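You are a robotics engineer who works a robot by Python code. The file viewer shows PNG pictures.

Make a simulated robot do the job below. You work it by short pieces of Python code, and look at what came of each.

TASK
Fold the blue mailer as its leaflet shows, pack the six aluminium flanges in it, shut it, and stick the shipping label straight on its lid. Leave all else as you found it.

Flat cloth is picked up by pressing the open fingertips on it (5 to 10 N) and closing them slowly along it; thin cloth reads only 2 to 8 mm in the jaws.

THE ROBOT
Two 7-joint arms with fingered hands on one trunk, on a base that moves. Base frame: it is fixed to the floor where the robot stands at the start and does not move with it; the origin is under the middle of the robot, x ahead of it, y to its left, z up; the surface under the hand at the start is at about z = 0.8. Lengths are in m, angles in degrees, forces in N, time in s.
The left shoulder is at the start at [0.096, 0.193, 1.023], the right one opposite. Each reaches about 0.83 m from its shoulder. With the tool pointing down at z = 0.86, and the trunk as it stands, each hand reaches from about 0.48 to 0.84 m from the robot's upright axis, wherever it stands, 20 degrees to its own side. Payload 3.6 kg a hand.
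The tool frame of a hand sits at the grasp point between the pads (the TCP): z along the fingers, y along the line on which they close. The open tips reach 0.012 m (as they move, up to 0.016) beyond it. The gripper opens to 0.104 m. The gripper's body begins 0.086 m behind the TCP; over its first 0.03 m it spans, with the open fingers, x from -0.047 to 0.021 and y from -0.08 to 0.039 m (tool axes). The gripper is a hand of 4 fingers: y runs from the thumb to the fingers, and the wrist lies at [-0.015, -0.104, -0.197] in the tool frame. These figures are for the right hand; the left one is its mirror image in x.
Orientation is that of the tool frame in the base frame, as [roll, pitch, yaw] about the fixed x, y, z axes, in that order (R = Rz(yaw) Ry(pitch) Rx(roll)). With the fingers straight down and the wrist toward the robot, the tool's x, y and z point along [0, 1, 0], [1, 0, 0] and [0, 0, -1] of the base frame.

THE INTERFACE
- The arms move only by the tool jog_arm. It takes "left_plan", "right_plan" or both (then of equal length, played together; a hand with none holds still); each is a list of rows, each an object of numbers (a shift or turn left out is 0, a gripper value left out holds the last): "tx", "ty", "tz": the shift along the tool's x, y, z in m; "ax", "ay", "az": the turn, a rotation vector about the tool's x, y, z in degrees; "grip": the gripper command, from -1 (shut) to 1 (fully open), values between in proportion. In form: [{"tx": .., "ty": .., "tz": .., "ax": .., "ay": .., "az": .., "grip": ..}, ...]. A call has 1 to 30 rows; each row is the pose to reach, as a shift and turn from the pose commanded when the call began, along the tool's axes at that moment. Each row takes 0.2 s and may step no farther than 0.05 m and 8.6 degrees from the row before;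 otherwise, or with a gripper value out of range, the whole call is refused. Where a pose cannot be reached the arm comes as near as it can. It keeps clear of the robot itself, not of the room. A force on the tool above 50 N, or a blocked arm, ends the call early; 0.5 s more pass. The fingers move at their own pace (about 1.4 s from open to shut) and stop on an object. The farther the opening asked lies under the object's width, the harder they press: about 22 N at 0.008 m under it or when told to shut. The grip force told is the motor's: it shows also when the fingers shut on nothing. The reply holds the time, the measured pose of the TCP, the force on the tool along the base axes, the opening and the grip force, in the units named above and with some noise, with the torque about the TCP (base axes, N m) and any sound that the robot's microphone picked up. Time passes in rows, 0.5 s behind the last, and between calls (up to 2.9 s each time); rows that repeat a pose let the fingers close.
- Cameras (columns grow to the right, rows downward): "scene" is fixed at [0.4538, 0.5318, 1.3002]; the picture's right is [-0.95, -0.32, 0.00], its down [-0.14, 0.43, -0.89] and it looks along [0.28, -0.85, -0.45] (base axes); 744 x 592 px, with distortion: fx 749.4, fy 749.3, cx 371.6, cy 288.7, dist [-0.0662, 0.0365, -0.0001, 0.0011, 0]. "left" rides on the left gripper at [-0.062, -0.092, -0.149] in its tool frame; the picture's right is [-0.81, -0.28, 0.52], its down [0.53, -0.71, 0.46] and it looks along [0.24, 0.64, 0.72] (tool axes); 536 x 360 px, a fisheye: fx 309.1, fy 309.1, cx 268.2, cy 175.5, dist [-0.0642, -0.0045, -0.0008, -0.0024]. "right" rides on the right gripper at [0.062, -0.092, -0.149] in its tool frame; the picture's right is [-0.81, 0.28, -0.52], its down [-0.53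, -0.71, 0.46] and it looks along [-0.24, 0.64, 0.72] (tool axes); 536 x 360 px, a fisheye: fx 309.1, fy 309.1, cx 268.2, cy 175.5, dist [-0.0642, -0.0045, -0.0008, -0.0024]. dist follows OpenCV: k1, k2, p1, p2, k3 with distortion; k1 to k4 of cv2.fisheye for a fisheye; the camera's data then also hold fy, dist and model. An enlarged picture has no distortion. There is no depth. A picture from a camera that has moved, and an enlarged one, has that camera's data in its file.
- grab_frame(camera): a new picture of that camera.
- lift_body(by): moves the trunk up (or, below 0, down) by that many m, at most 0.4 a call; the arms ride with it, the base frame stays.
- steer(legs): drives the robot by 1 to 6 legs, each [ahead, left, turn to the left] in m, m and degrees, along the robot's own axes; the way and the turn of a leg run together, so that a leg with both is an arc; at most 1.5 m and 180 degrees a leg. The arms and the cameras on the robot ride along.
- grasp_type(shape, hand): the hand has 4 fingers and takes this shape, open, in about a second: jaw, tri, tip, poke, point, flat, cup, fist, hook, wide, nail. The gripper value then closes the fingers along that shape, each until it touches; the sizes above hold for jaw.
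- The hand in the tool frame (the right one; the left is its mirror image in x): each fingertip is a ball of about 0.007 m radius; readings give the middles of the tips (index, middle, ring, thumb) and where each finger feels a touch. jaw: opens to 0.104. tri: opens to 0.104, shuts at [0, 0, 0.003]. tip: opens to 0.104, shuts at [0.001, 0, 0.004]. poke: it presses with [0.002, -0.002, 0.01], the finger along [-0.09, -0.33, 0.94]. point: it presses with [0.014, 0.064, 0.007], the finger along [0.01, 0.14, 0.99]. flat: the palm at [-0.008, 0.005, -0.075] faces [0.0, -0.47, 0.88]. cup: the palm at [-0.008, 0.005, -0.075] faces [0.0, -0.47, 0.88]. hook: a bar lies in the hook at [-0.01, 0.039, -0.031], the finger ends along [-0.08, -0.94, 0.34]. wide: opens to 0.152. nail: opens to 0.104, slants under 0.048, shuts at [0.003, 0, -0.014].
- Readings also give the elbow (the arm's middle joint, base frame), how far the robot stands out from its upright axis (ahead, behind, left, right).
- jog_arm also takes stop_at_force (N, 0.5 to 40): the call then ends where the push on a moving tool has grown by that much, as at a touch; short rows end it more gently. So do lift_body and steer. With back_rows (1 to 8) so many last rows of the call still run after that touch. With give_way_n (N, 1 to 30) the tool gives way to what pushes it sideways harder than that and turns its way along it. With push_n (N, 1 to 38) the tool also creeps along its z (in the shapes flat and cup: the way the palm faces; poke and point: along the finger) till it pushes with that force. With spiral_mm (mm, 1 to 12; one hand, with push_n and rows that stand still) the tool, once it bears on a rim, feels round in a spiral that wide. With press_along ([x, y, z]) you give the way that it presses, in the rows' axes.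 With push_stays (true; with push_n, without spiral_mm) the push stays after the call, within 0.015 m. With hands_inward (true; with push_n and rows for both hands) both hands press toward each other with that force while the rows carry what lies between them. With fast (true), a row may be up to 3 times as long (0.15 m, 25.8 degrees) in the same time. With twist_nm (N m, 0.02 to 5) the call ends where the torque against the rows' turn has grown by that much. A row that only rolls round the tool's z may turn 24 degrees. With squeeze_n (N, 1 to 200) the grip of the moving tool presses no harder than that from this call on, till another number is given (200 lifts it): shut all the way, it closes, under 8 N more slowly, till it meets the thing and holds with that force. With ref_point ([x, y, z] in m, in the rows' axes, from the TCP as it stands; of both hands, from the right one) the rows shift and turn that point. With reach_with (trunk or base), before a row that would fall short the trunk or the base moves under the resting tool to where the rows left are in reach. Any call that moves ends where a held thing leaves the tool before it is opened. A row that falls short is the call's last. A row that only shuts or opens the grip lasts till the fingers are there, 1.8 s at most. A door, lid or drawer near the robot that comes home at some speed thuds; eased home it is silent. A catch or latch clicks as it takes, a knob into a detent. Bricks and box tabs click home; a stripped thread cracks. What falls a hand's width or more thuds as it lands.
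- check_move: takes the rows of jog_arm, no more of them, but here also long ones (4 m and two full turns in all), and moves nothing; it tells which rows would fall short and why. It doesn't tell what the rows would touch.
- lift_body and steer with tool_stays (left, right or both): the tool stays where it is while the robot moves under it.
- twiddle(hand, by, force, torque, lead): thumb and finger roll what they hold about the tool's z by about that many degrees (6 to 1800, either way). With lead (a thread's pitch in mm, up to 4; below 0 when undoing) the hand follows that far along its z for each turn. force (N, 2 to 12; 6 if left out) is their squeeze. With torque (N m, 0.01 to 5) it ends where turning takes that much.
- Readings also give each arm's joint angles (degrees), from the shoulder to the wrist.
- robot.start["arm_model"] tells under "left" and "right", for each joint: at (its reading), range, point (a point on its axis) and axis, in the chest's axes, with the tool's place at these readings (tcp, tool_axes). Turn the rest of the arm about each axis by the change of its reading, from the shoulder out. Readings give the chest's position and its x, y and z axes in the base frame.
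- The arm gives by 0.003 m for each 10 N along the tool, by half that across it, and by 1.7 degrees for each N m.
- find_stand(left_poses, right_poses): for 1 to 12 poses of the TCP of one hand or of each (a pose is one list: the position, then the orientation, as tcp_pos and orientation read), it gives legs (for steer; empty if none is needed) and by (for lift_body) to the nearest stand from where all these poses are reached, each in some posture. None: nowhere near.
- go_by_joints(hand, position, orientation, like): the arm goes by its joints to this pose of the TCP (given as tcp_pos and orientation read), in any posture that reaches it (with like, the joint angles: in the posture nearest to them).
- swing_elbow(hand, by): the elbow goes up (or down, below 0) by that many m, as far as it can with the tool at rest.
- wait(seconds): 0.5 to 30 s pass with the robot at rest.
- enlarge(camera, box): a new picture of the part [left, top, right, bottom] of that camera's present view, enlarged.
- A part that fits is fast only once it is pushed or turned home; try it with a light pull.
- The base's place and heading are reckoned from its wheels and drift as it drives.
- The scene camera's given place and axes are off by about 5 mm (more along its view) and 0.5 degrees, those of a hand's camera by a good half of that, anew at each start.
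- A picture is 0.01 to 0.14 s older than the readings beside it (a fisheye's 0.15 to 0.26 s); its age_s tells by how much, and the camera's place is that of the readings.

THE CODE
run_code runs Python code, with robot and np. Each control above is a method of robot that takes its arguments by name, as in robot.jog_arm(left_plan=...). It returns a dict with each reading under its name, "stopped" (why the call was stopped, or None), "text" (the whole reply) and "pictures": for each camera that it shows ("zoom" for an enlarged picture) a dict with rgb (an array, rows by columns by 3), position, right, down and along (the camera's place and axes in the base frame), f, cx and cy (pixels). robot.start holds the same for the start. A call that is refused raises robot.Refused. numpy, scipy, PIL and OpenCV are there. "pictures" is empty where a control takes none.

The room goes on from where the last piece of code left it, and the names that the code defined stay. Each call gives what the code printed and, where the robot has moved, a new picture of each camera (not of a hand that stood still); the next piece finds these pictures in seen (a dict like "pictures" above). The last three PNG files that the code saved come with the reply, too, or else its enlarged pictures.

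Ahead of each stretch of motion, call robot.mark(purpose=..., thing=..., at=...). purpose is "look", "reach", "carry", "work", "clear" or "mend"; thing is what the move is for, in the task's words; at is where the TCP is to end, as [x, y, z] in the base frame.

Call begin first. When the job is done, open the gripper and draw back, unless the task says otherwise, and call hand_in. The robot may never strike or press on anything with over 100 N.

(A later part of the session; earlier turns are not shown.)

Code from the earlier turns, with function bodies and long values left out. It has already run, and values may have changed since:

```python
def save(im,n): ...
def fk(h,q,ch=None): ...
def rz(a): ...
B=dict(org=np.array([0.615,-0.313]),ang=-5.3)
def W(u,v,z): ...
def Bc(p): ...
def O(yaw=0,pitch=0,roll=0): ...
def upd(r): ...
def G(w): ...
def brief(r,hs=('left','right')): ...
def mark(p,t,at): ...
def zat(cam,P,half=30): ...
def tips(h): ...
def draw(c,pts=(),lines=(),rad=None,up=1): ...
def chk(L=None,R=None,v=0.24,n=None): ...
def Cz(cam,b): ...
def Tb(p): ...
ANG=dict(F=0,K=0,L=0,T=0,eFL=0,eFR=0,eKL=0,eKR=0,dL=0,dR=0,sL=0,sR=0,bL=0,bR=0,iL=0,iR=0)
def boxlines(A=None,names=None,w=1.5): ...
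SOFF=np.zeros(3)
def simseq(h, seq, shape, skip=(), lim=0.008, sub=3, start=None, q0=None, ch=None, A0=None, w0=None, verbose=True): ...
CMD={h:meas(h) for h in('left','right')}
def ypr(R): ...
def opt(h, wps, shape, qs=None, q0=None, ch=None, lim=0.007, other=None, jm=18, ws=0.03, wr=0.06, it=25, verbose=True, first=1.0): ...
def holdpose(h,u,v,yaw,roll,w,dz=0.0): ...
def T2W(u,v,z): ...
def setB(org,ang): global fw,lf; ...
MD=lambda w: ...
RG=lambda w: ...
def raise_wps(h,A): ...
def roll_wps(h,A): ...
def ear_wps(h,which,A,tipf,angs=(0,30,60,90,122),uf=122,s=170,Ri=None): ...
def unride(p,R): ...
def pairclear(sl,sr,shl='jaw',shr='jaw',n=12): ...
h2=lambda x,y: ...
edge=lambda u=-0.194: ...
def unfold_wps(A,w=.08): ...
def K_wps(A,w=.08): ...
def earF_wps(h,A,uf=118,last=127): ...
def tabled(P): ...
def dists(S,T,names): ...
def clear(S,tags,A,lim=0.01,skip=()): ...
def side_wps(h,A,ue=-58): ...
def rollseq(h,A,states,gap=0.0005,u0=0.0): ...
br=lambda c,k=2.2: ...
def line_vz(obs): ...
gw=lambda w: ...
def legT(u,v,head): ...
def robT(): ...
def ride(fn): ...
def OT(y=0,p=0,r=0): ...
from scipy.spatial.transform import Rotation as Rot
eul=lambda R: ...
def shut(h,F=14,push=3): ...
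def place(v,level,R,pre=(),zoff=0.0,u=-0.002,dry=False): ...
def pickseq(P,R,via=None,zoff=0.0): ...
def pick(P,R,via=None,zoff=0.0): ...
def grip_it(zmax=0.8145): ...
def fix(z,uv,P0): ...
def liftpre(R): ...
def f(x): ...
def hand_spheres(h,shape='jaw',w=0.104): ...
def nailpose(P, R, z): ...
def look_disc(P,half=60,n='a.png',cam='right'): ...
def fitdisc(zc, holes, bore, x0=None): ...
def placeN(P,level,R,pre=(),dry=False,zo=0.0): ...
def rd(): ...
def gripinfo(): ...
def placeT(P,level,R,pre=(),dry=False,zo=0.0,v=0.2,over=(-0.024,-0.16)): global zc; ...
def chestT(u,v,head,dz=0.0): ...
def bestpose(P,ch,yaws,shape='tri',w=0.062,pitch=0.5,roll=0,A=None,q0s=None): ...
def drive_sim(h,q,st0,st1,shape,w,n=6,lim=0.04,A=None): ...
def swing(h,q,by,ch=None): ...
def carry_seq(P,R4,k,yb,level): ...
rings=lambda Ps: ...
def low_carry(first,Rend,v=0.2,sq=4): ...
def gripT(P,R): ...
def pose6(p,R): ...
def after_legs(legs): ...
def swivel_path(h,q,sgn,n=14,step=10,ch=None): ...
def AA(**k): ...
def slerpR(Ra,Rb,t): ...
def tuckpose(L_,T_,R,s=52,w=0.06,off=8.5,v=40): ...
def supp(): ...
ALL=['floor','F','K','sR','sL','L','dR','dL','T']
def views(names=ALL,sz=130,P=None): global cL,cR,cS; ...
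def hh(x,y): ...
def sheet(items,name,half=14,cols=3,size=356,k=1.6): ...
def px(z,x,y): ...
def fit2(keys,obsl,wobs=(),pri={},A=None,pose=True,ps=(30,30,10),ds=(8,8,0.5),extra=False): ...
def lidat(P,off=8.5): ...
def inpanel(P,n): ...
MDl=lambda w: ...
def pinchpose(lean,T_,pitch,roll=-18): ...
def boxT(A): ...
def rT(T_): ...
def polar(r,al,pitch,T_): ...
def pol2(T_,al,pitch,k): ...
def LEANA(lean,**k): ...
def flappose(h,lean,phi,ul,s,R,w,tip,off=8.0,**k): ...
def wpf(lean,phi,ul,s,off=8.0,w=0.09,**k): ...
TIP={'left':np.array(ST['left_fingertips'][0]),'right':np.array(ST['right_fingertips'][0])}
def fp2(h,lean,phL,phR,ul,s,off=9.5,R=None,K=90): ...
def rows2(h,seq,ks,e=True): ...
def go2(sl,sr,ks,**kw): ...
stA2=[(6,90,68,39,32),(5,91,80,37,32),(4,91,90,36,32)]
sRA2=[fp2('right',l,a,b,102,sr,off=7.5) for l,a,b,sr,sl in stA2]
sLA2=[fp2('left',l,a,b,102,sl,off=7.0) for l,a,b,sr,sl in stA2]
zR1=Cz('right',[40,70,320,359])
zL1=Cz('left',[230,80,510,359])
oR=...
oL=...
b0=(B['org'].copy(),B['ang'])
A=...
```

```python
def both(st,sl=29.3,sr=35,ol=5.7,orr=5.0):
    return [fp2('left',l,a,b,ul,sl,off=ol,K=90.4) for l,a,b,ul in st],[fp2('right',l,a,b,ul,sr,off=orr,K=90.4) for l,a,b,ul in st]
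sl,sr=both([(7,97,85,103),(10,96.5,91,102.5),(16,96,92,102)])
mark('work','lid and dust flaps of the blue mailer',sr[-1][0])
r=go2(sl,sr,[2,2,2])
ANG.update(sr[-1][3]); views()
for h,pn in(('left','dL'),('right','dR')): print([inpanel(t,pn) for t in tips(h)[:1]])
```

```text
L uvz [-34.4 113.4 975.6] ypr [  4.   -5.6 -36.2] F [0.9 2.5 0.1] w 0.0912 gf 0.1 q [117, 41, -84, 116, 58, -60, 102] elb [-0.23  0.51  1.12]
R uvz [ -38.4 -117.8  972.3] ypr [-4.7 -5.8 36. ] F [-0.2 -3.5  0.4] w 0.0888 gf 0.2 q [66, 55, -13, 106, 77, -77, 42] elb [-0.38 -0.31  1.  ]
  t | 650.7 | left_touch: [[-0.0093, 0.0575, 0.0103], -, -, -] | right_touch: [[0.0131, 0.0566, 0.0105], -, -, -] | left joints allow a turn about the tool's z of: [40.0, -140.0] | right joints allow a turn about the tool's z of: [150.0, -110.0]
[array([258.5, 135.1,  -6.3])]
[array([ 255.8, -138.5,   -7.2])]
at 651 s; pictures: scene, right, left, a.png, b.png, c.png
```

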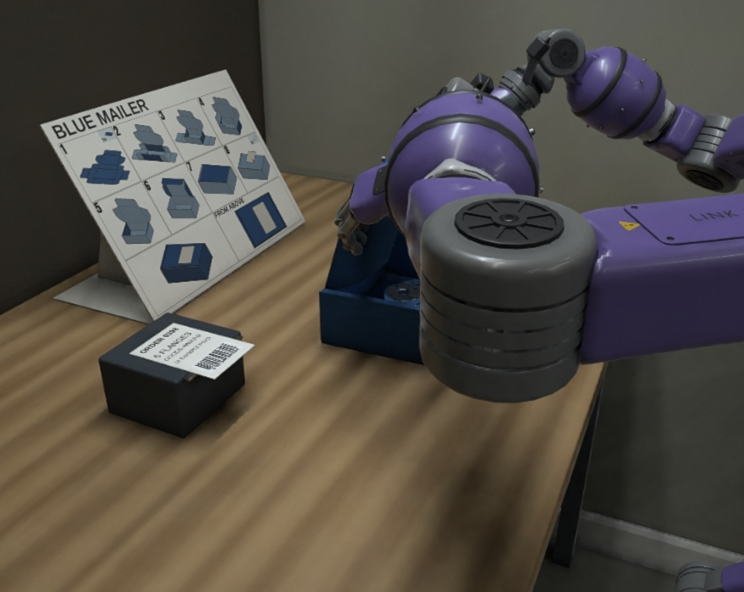

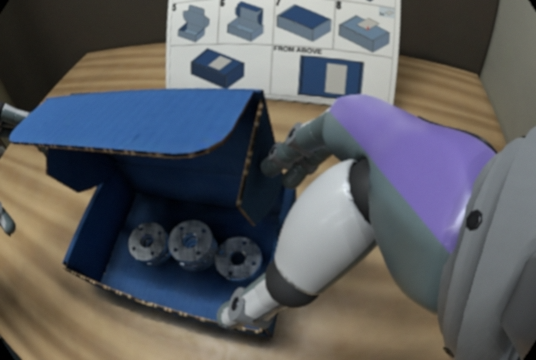

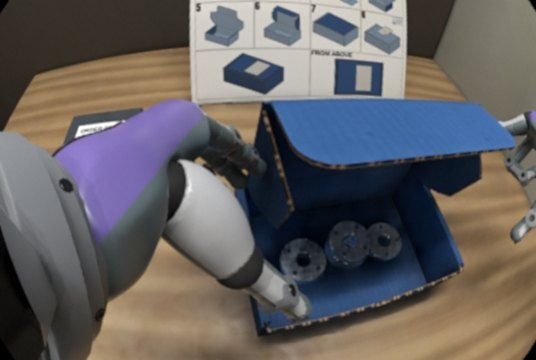

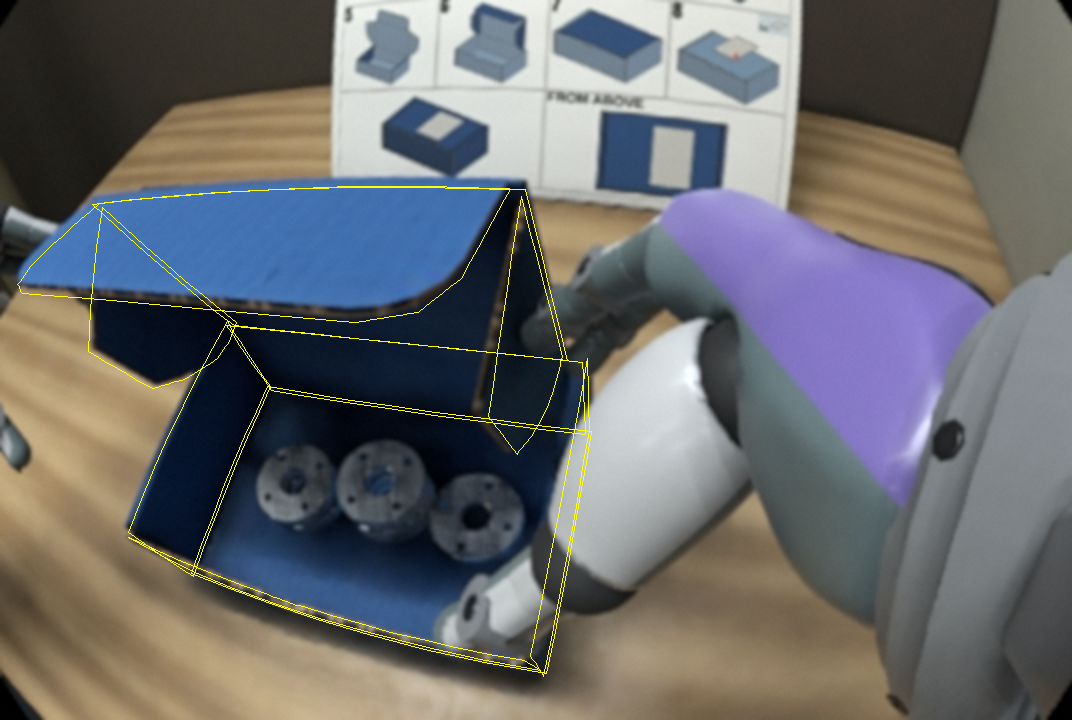

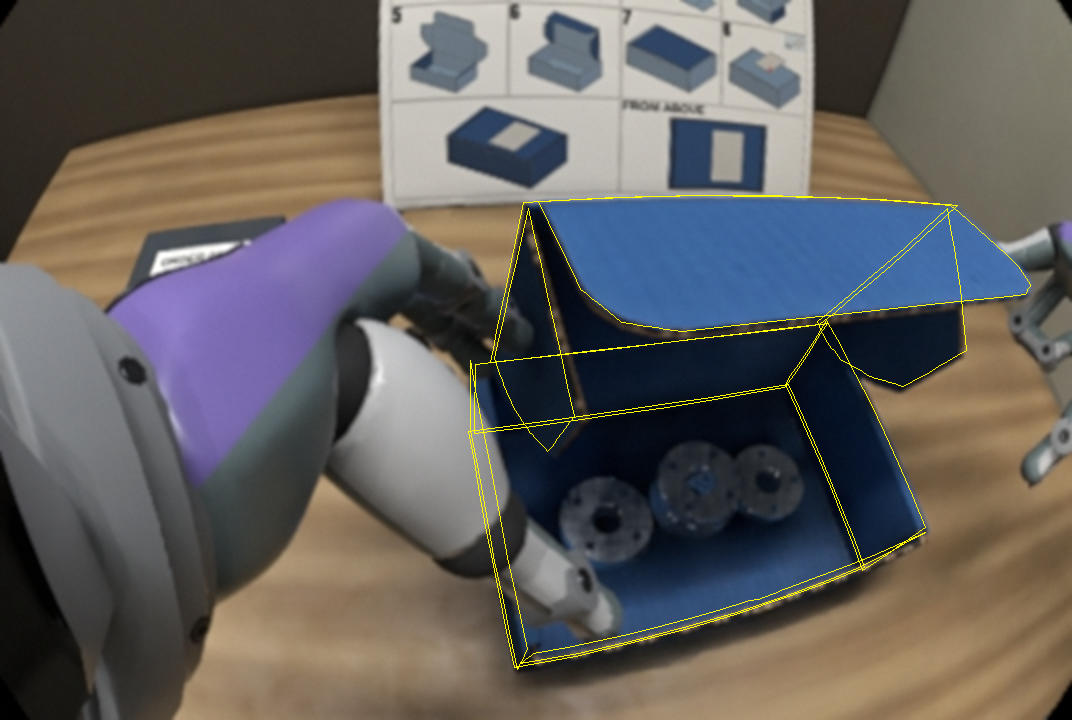

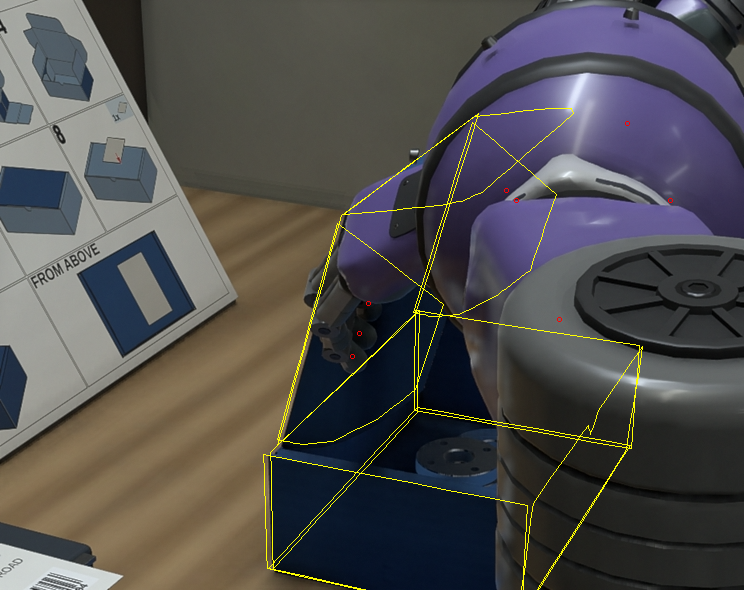

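```python
sl,sr=both([(24,95.5,91,101.5),(32,95.5,91,101),(41,95.5,91,100.5)])
mark('work','lid and dust flaps of the blue mailer',sr[-1][0])
r=go2(sl,sr,[2,2,2])
ANG.update(sr[-1][3]); views()
for h,pn in(('left','dL'),('right','dR')): print([inpanel(t,pn) for t in tips(h)[:1]])
```

```text
L uvz [-68.1 113.9 939.5] ypr [  3.7  -5.8 -36.1] F [0.4 0.3 0.8] w 0.0924 gf 0.0 q [114, 43, -87, 123, 50, -60, 109] elb [-0.23  0.52  1.1 ]
R uvz [ -72.3 -117.2  934.1] ypr [-4.2 -6.2 35.9] F [-0.1  0.6 -0.4] w 0.0884 gf 0.0 q [53, 59, -7, 113, 78, -71, 42] elb [-0.42 -0.32  0.98]
  t | 652.5 | left joints allow a turn about the tool's z of: [50.0, -100.0] | right joints allow a turn about the tool's z of: [170.0, -130.0]
[array([253.4, 136.5,  -5.8])]
[array([ 252.9, -141.4,   -5.4])]
at 652 s; pictures: scene, right, left, a.png, b.png, c.png
```

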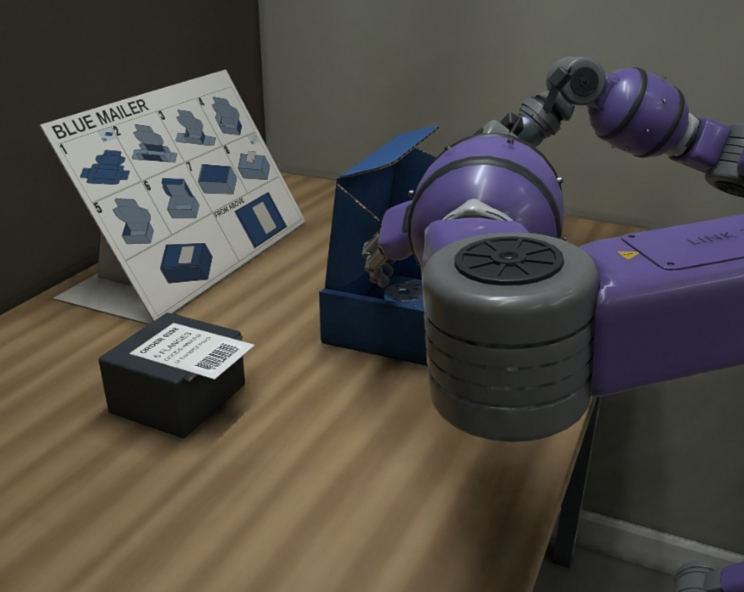

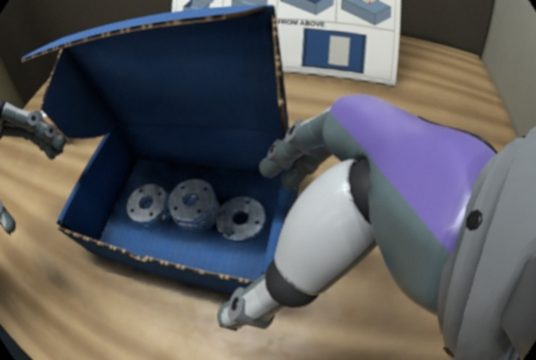

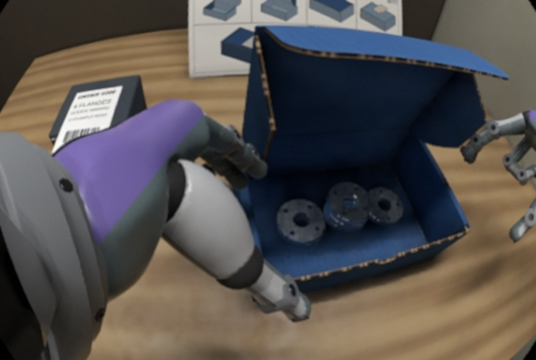

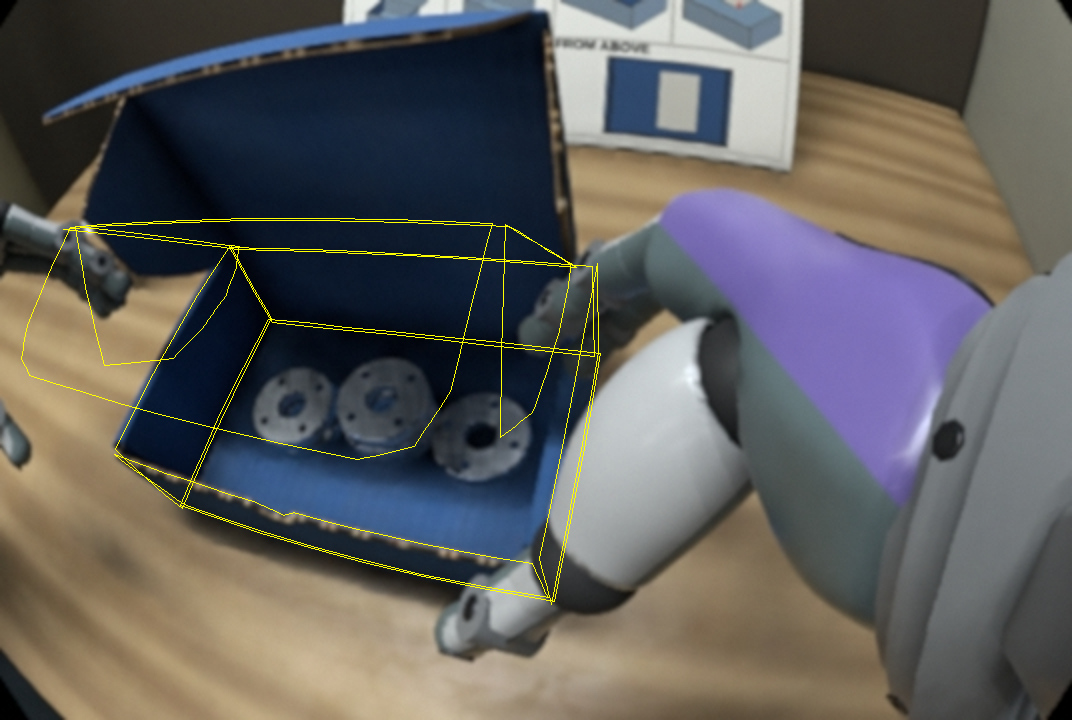

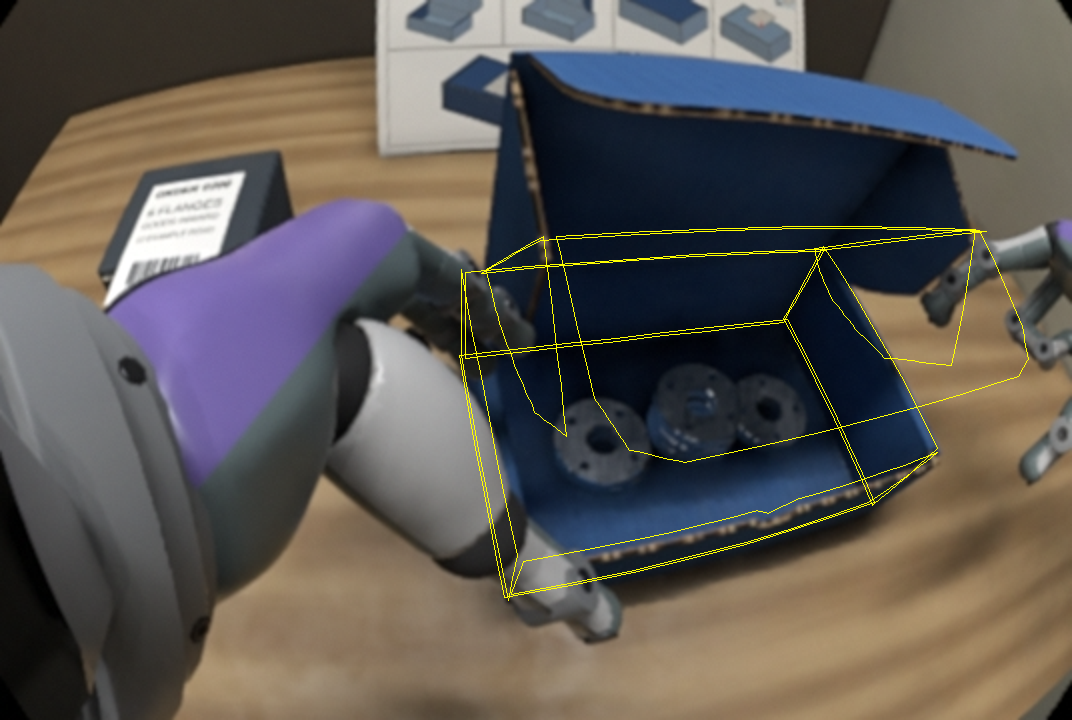

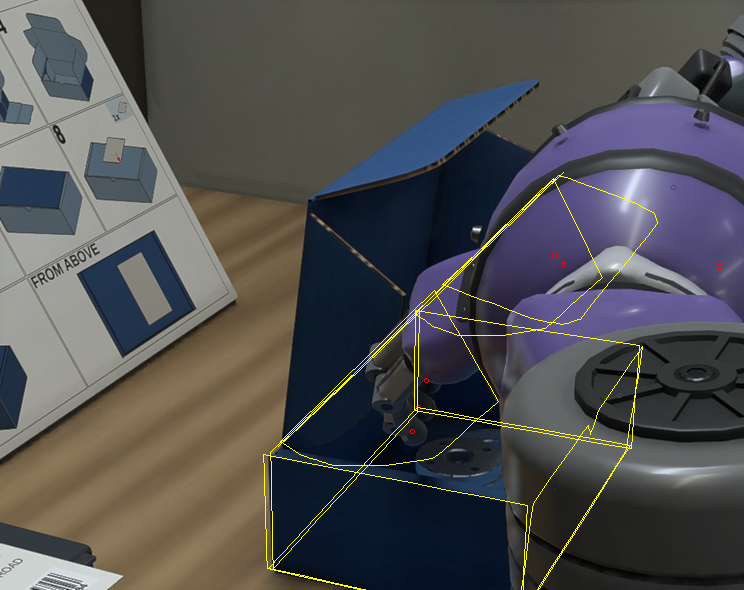

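```python
zR1=Cz('right',[10,0,330,320]); zL1=Cz('left',[220,10,530,320]); zS1=zat('scene',W(0.05,0.05,0.93),90)
save(draw(zR1,[],[],up=2),'a.png'); save(draw(zL1,[],[],up=2),'b.png'); save(br(zS1,1.6),'c.png')
```

```text
at 652 s; pictures: a.png, b.png, c.png
```

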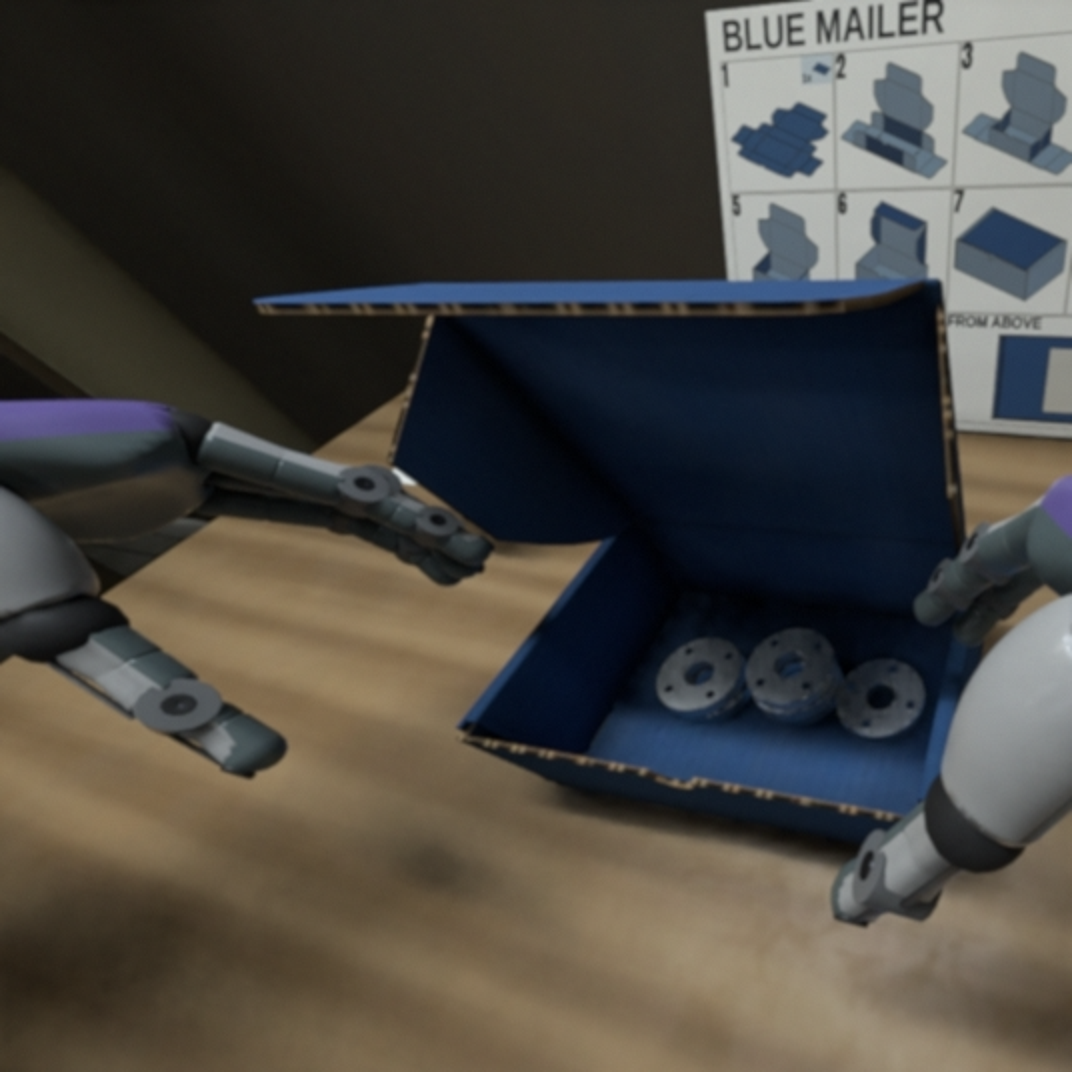

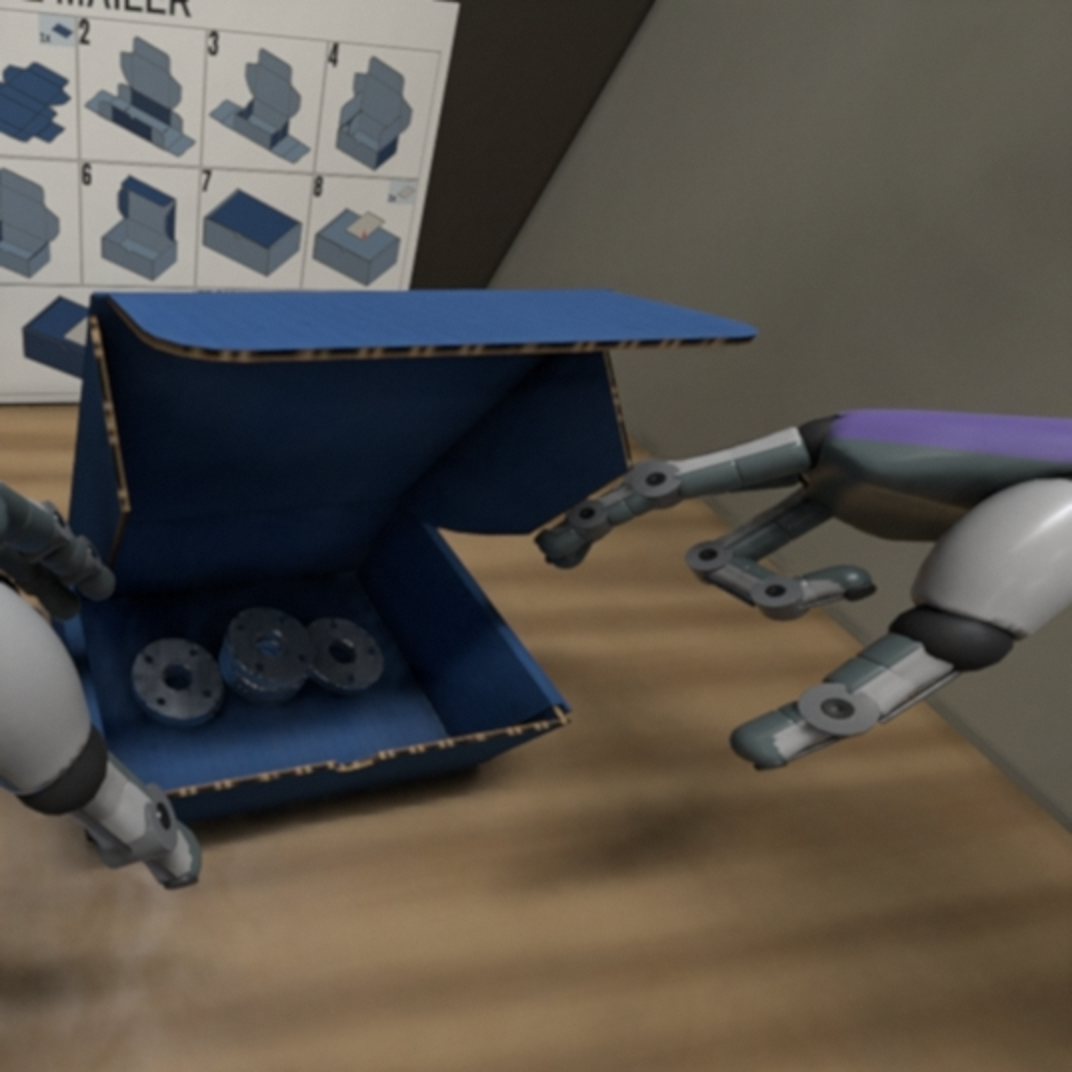

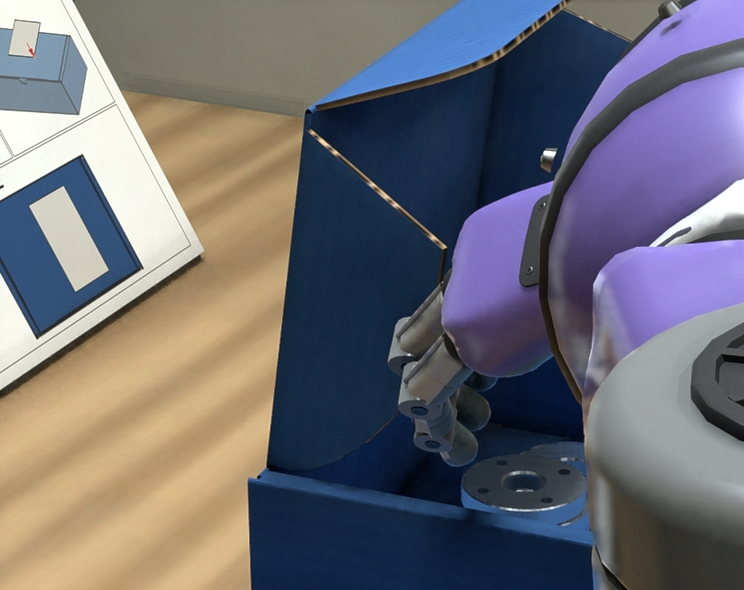

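```python
oR=[(zR1,hh(939,282),'L',(298,-107,-1)),(zR1,hh(392,461),'dL',(270,172,0)),(zR1,hh(952,494),'dR',(270,-172,0)),(zR1,hh(461,738),'F',(-151,115,0)),(zR1,hh(423,283),'L',(298,107,-1.5)),(zR1,hh(255,304),'T',(364,94,-1))]
oL=[(zL1,hh(93,294),'L',(298,107,-1)),(zL1,hh(612,290),'L',(298,-107,-1.5)),(zL1,hh(125,508),'dL',(270,172,0)),(zL1,hh(111,571),'dL',(216,172,0)),(zL1,hh(631,465),'dR',(270,-172,0)),(zL1,hh(568,718),'F',(-151,-115,0)),(zL1,hh(755,335),'T',(364,-94,-1))]
oS=[(zS1,(307,111),'L',(298,107,-1)),(zS1,(444,247),'dL',(270,172,0)),(zS1,(249,480),'sL',(76,193,-1.5))]
A=LEANA(7,dL=80,dR=78); fit2(['K','L','dL','dR','T','F','ext','kz'],oR+oL+oS,A=A,pri={'K':(90,2),'ext':(2.5,1.),'kz':(-1,1.),'F':(85.5,1.5)},ps=(3,3,1)); print(' lean',round(A['L']+A['K']-90,1)); ANG.update(A)
for h,pn in(('left','dL'),('right','dR')): print([inpanel(t,pn) for t in tips(h)])
save(draw(zL1,[],boxlines(A,ALL),up=2),'b.png'); save(draw(zS1,[],boxlines(A,ALL+['bL','iL'])),'c.png')
```

```text
{'K': 86.1, 'L': 15.6, 'dL': 91.3, 'dR': 80.2, 'T': 63.0, 'F': 89.8, 'ext': 2.2, 'kz': -1.2} pose [ 0.6904 -0.3709] -4.72 moved [-6.7 -1.5 -1.1] soff [-0.0138 -0.0056  0.0057] extra [0. 0.] res mm [4.2 4.6 6.4 0.9 3.9 5.6 6.3 5.1 7.5 4.  8.5 2.5 6.5 2.  5.9 3.1]
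 lean 11.8
[array([225.9, 184.8,  -6.3]), array([217.1, 187.8, -21.3]), array([210.9, 191.5, -35.9]), array([256.9, 285.4,  -6.6])]
[array([ 222.4, -184.1,   10.3]), array([ 212. , -190.6,   -3.5]), array([ 269. , -244. ,  -40.2]), array([ 251.4, -284.8,   24.9])]
at 652 s; pictures: b.png, c.png
```

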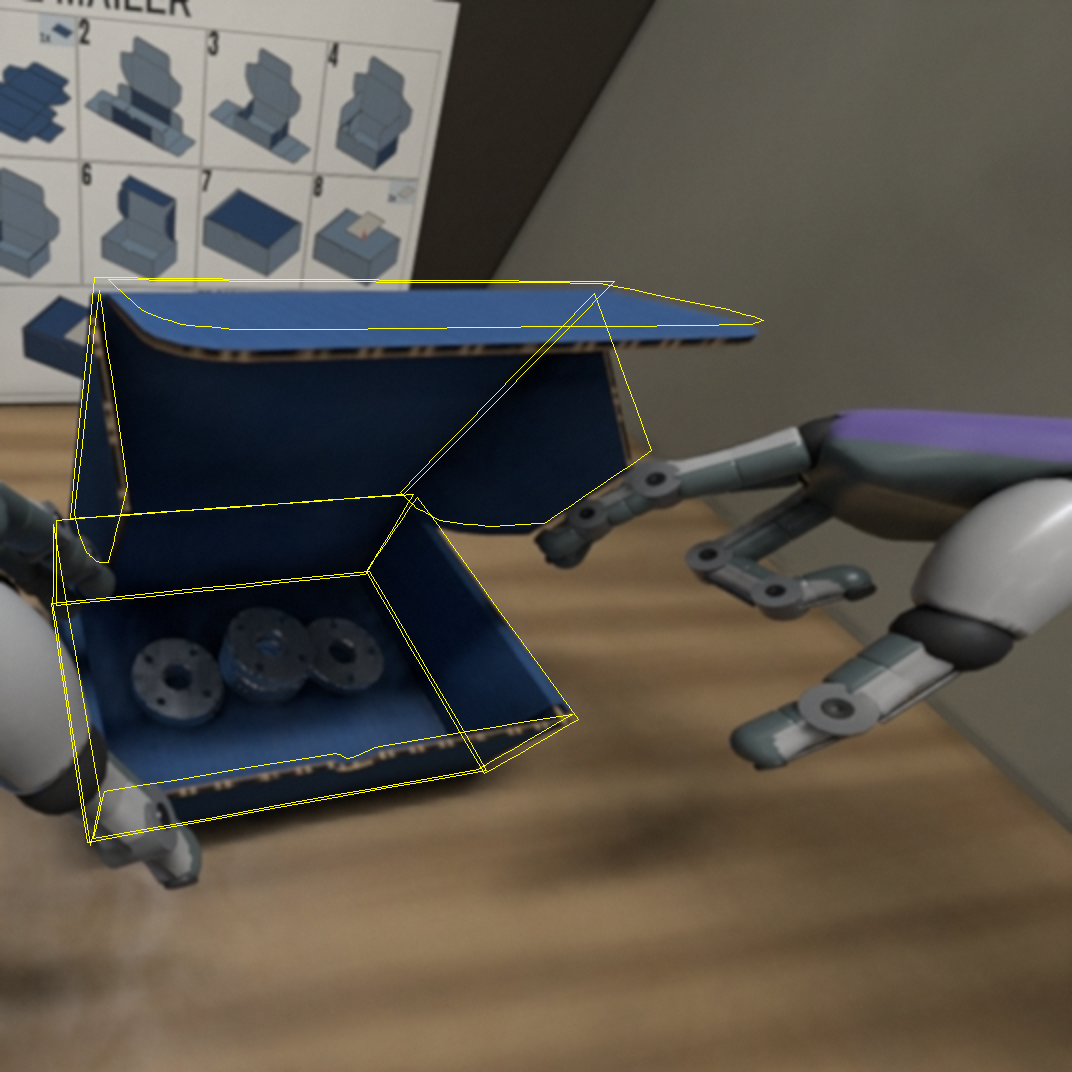

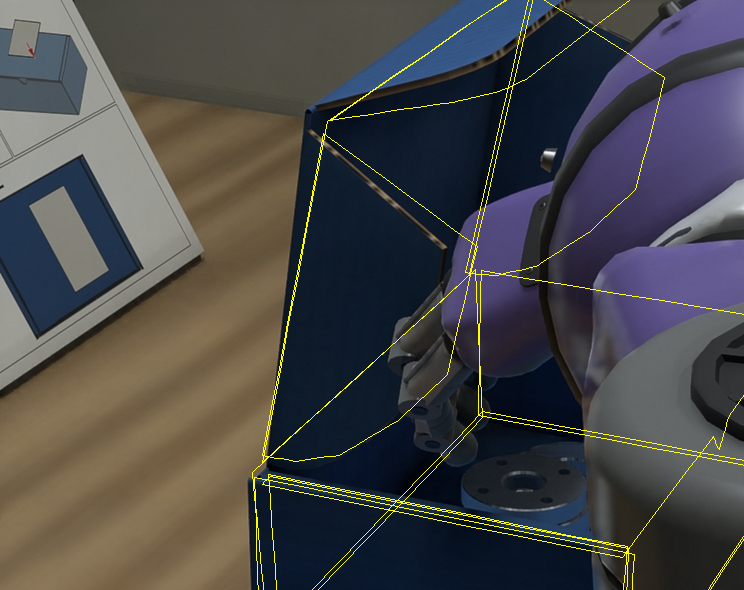

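```python
setB(np.array([0.6971,-0.3694]),-3.65); SOFF[:]=(-0.008,-0.006,0.002)
r=upd(robot.wait(seconds=0.6)); brief(r,['left','right'])
zR1=Cz('right',[10,0,330,320]); zL1=Cz('left',[220,10,530,320]); zS1=zat('scene',W(0.05,0.05,0.93),90)
ANG.update(AA(K=90,L=7,dL=82,dR=80,T=62,F=85.5))
save(draw(zR1,[],boxlines(ANG,ALL),up=2),'a.png'); save(draw(zL1,[],boxlines(ANG,ALL),up=2),'b.png'); save(draw(zS1,[],boxlines(ANG,ALL)),'c.png')
```

```text
L uvz [-68.  113.8 939.9] ypr [  3.7  -5.8 -36.1] F [1.  0.4 0.5] w 0.0923 gf 0.0 q [114, 43, -87, 123, 50, -60, 109] elb [-0.23  0.52  1.1 ]
R uvz [ -72.3 -117.3  934.1] ypr [-4.1 -6.1 35.9] F [-0.6  0.2  0.6] w 0.088 gf 0.1 q [53, 59, -7, 112, 78, -71, 42] elb [-0.42 -0.32  0.98]
  t | 653.1 | left_mean force: [0.02, 0.27, -0.05] | right_mean force: [0.15, 0.09, -0.25]
at 653 s; pictures: scene, a.png, b.png, c.png
```

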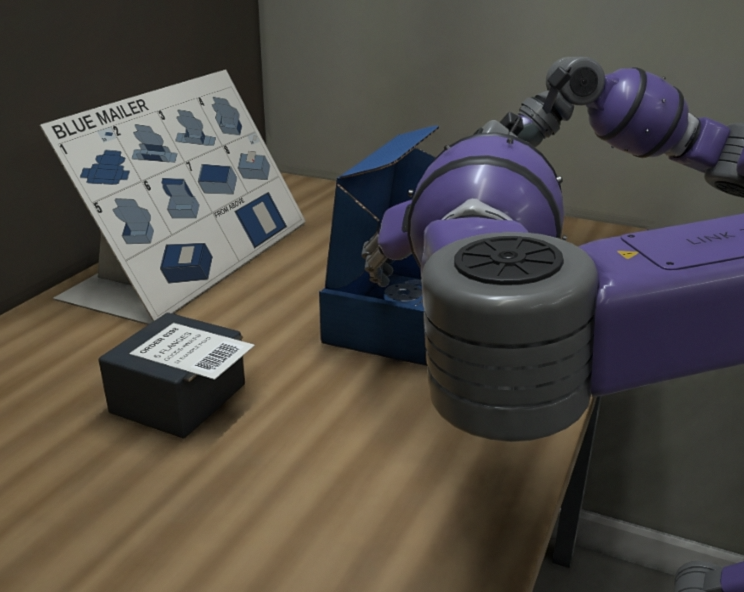

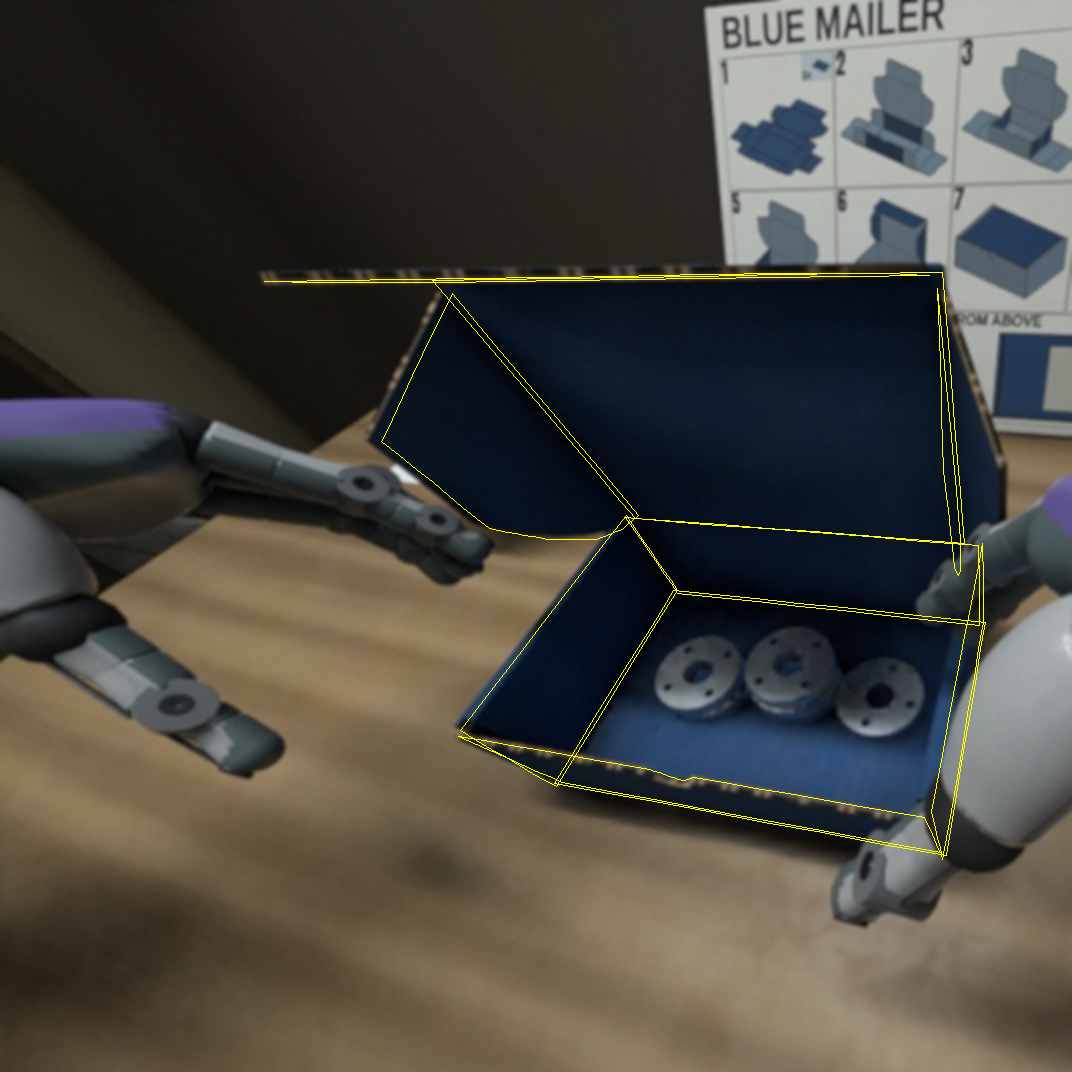

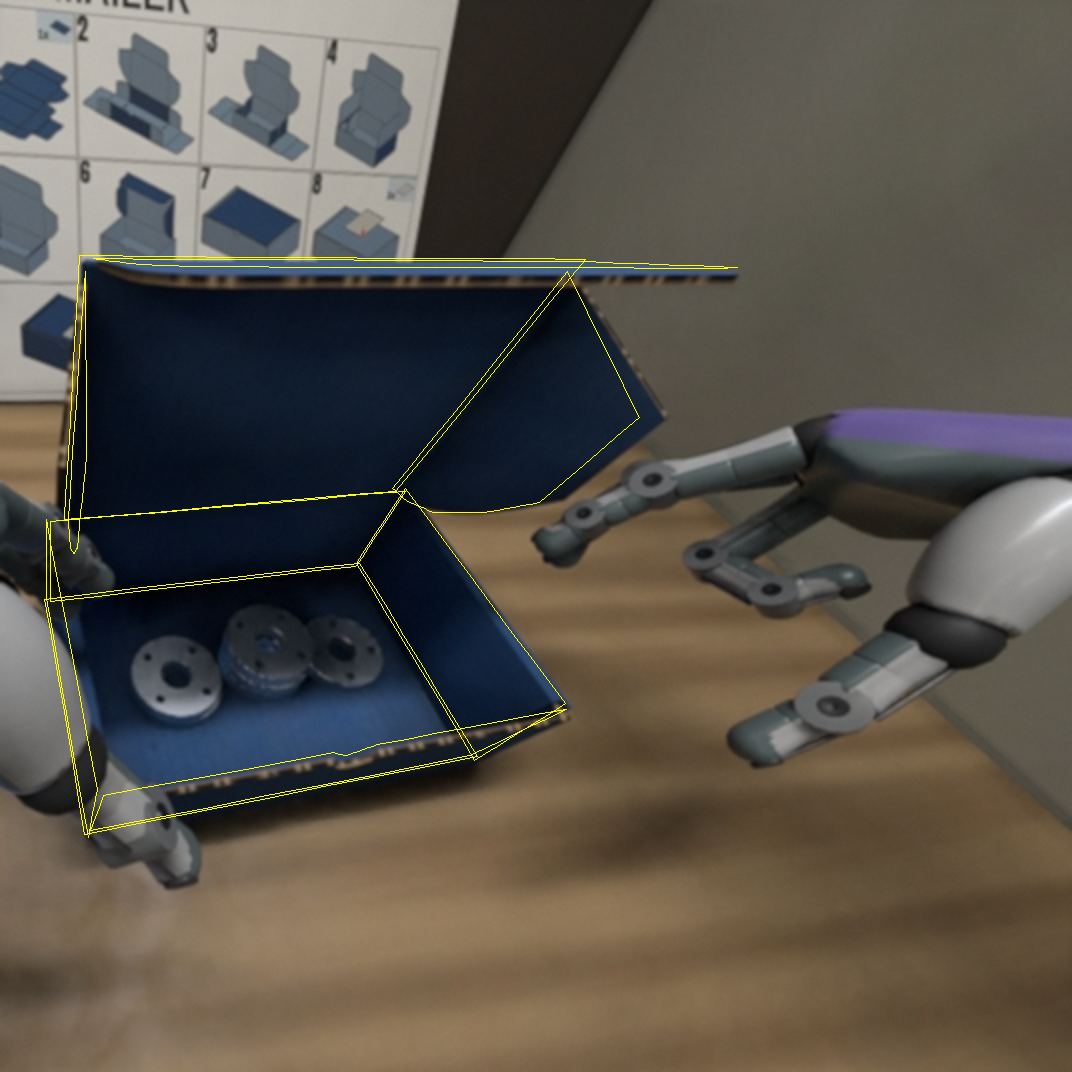

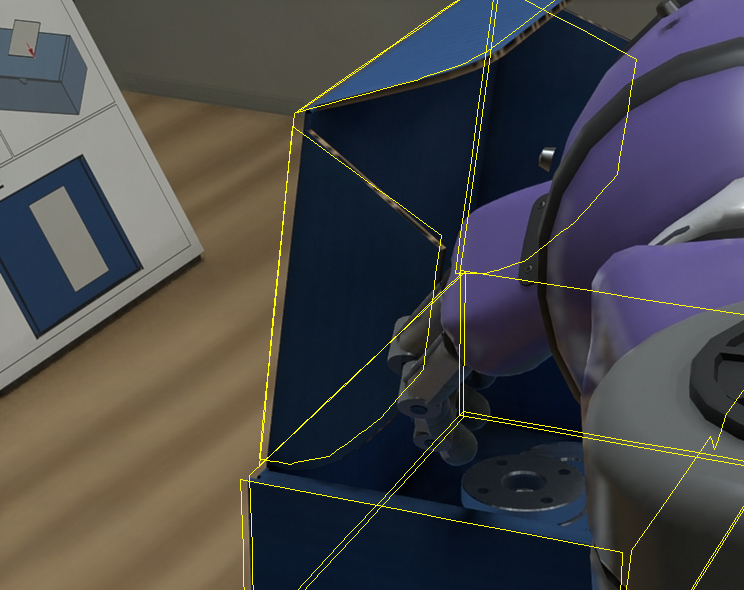

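```python
oR=[(zR1,hh(941,266),'L',(298,-107,-1)),(zR1,hh(370,438),'dL',(270,172,0)),(zR1,hh(1003,466),'dR',(270,-172,0)),(zR1,hh(459,736),'F',(-151,115,0))]
oL=[(zL1,hh(82,260),'L',(298,107,-1)),(zL1,hh(665,414),'dR',(270,-172,0)),(zL1,hh(566,716),'F',(-151,-115,0)),(zL1,hh(737,274),'T',(364,-94,0)),(zL1,hh(60,476),'dL',(270,172,0))]
oS=[(zS1,(307,111),'L',(298,107,-1)),(zS1,(444,247),'dL',(270,172,0)),(zS1,(249,480),'sL',(76,193,-1.5))]
A=LEANA(7,dL=74,dR=64); fit2(['K','L','dL','dR','T','F','ext','kz'],oR+oL+oS,A=A,pri={'K':(90,2),'ext':(2.5,1.),'kz':(-1,1.),'F':(85.5,1.5)},ps=(2,2,.5)); print(' lean',round(A['L']+A['K']-90,1)); ANG.update(A)
Arest=dict(ANG)
def TPS(h,w):
    if h=='left': return np.array([-0.006,w/2+0.006,0.004]),np.array([-0.0005,-(w/2+0.0075),0.0025])
    return np.array([0.009,w/2+0.0075,0.004]),np.array([0.0004,-(w/2+0.009),0.0025])
def corner(h,lean,phL,phR,yaw=-27,pit=-16,roll=-34,w=0.038,ut=100,off=7.0,gap=8.5,K=90,out=0.0,pr=False,follow=1.0):
    sg=1 if h=='left' else -1; pn='dL' if h=='left' else 'dR'; A=AA(K=K,L=lean+90-K,dL=phL,dR=phR); T=boxT(A)
    ax=rz(B['ang'])@np.array([0,-1,0.]); R=Rot.from_rotvec(ax*np.radians(lean*follow)).as_matrix()@O(sg*yaw,pit,sg*roll)
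    ti,tt=TPS(h,w); Tf=T[pn]; Tl=T['L']
    M=np.array([Tf[:3,0],Tf[:3,2],Tl[:3,2]])
    b=np.array([(151.5+ut)/1000+Tf[:3,0]@(Tf[:3,3]-R@tt),-off/1000+Tf[:3,2]@(Tf[:3,3]-R@tt),-gap/1000+Tl[:3,2]@(Tl[:3,3]-R@ti)])
    p=np.linalg.solve(M,b)+sg*out*(rz(B['ang'])@np.array([0,1.,0]))
    if pr: print(h,lean,'thumb',((np.linalg.inv(Tf)@np.r_[p+R@tt,1])[:3]*1000).round(0),'index',((np.linalg.inv(Tl)@np.r_[p+R@ti,1])[:3]*1000).round(0),'ypr',ypr(R).round(0),Bc(p).round(3))
    return (p,R,w,A)
for h in('left','right'):
    for l in(7,30,55): corner(h,l,92,92,pr=True)
```

```text
{'K': 89.6, 'L': 9.0, 'dL': 75.7, 'dR': 63.9, 'T': 62.1, 'F': 84.8, 'ext': 2.4, 'kz': -1.1} pose [ 0.6984 -0.369 ] -3.97 moved [ 1.3  0.4 -0.3] soff [-0.0037 -0.0027  0.0021] extra [0. 0.] res mm [2.  1.8 0.9 1.  1.8 0.8 1.5 1.  5.9 0.4 0.3 0.4]
 lean 8.6
left 7 thumb [252. 139.  -7.] index [239.  84.  -8.] ypr [-26. -10. -31.] [0.055 0.102 0.97 ]
left 30 thumb [252. 139.  -7.] index [239.  84.  -8.] ypr [-26.  11. -21.] [0.019 0.102 0.954]
left 55 thumb [252. 139.  -7.] index [239.  84.  -8.] ypr [-31.  33.  -8.] [-0.009  0.102  0.923]
right 7 thumb [ 252. -141.   -7.] index [240. -80.  -8.] ypr [ 26. -10.  31.] [ 0.054 -0.101  0.97 ]
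right 30 thumb [ 252. -141.   -7.] index [240. -80.  -8.] ypr [26. 11. 21.] [ 0.019 -0.101  0.954]
right 55 thumb [ 252. -141.   -7.] index [240. -80.  -8.] ypr [31. 33.  8.] [-0.009 -0.101  0.922]
at 653 s; pictures: none, as the robot has not moved
```

```python
def appr(h):
    sg=1 if h=='left' else -1; R0=CMD[h][1]
    c=corner(h,8.6,75.7,63.9,off=11,gap=11.5,K=89.6); c1=corner(h,8.6,92,92,gap=15,K=89.6,out=0.052)
    return [(W(-0.058,sg*0.150,0.948),slerpR(R0,c[1],.15),0.085,Arest),(W(-0.005,sg*0.172,0.962),slerpR(R0,c[1],.6),0.06,Arest),(c1[0],c1[1],0.038,Arest),(c[0],c[1],0.038,Arest)]
aL,aR=appr('left'),appr('right')
st1=[(8.6,84,78),(10,92,92)]; st2=[(18,92,92),(28,92,92),(38,92,92),(47,92,92),(55,92,92)]
for h,a,sh in(('left',aL,'jaw'),('right',aR,'tri')):
    for x in a: print(Bc(x[0]).round(3),end=' ')
    print()
    q,_,_=simseq(h,a,sh,lim=0.01); s1=[corner(h,*s) for s in st1]; q,_,_=simseq(h,s1,sh,start=a[-1][:2],q0=q,w0=.038,lim=0.01)
    s2=[corner(h,*s) for s in st2]; q,_,_=simseq(h,s2,sh,start=s1[-1][:2],q0=q,w0=.038,A0=s1[-1][3],lim=0.01); print(Tb(fk(h,q)[2][3]).round(2))
chk(L=[(x[0],x[1],G(x[2])) for x in aL],R=[(x[0],x[1],G(x[2])) for x in aR],v=0.12)
```

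```text
[-0.058  0.15   0.948] [-0.005  0.172  0.962] [0.059 0.154 0.97 ] [0.055 0.115 0.97 ] 
left ikerr 0.0000 [118, 25, -80, 68, 100, -60, 27] {'index/dL': (6, 0.3), 'index/L': (4, 4.0), 'middle/L': (8, 4.0), 'middle/dL': (9, 4.0), 'thumb/dL': (3, 4.0)}
left ikerr 0.0000 [119, 25, -81, 71, 98, -58, 30] {'index/L': (1, 1.0), 'middle/L': (5, 1.0), 'index/dL': (8, 0.3), 'middle/dL': (5, 1.0), 'thumb/dL': (-1, 1.0)}
left ikerr 0.0000 [97, 41, -79, 117, 14, -43, 69] {'index/L': (1, 0.3), 'middle/L': (5, 0.3), 'middle/dL': (7, 0.3), 'thumb/dL': (-1, 0.3)}
[-0.18  0.46  1.02]
[-0.058 -0.15   0.948] [-0.005 -0.172  0.962] [ 0.058 -0.153  0.97 ] [ 0.055 -0.123  0.969] 
right ikerr 0.0000 [102, 33, -29, 48, 78, -95, -10] {'index/dR': (3, 4.0), 'index/L': (3, 4.0), 'thumb/dR': (3, 4.0)}
right ikerr 0.0000 [98, 33, -29, 58, 79, -93, -5] {'index/L': (0, 1.0), 'middle/L': (4, 1.0), 'index/dR': (4, 0.3), 'middle/dR': (4, 1.0), 'thumb/dR': (-2, 1.7)}
right ikerr 0.0000 [47, 45, -2, 107, 80, -52, -22] {'index/L': (0, 0.3), 'middle/L': (4, 0.3), 'middle/dR': (7, 0.3), 'thumb/dR': (-2, 0.3)}
[-0.33 -0.33  0.92]
['every row is in reach']
at 653 s; pictures: scene
```

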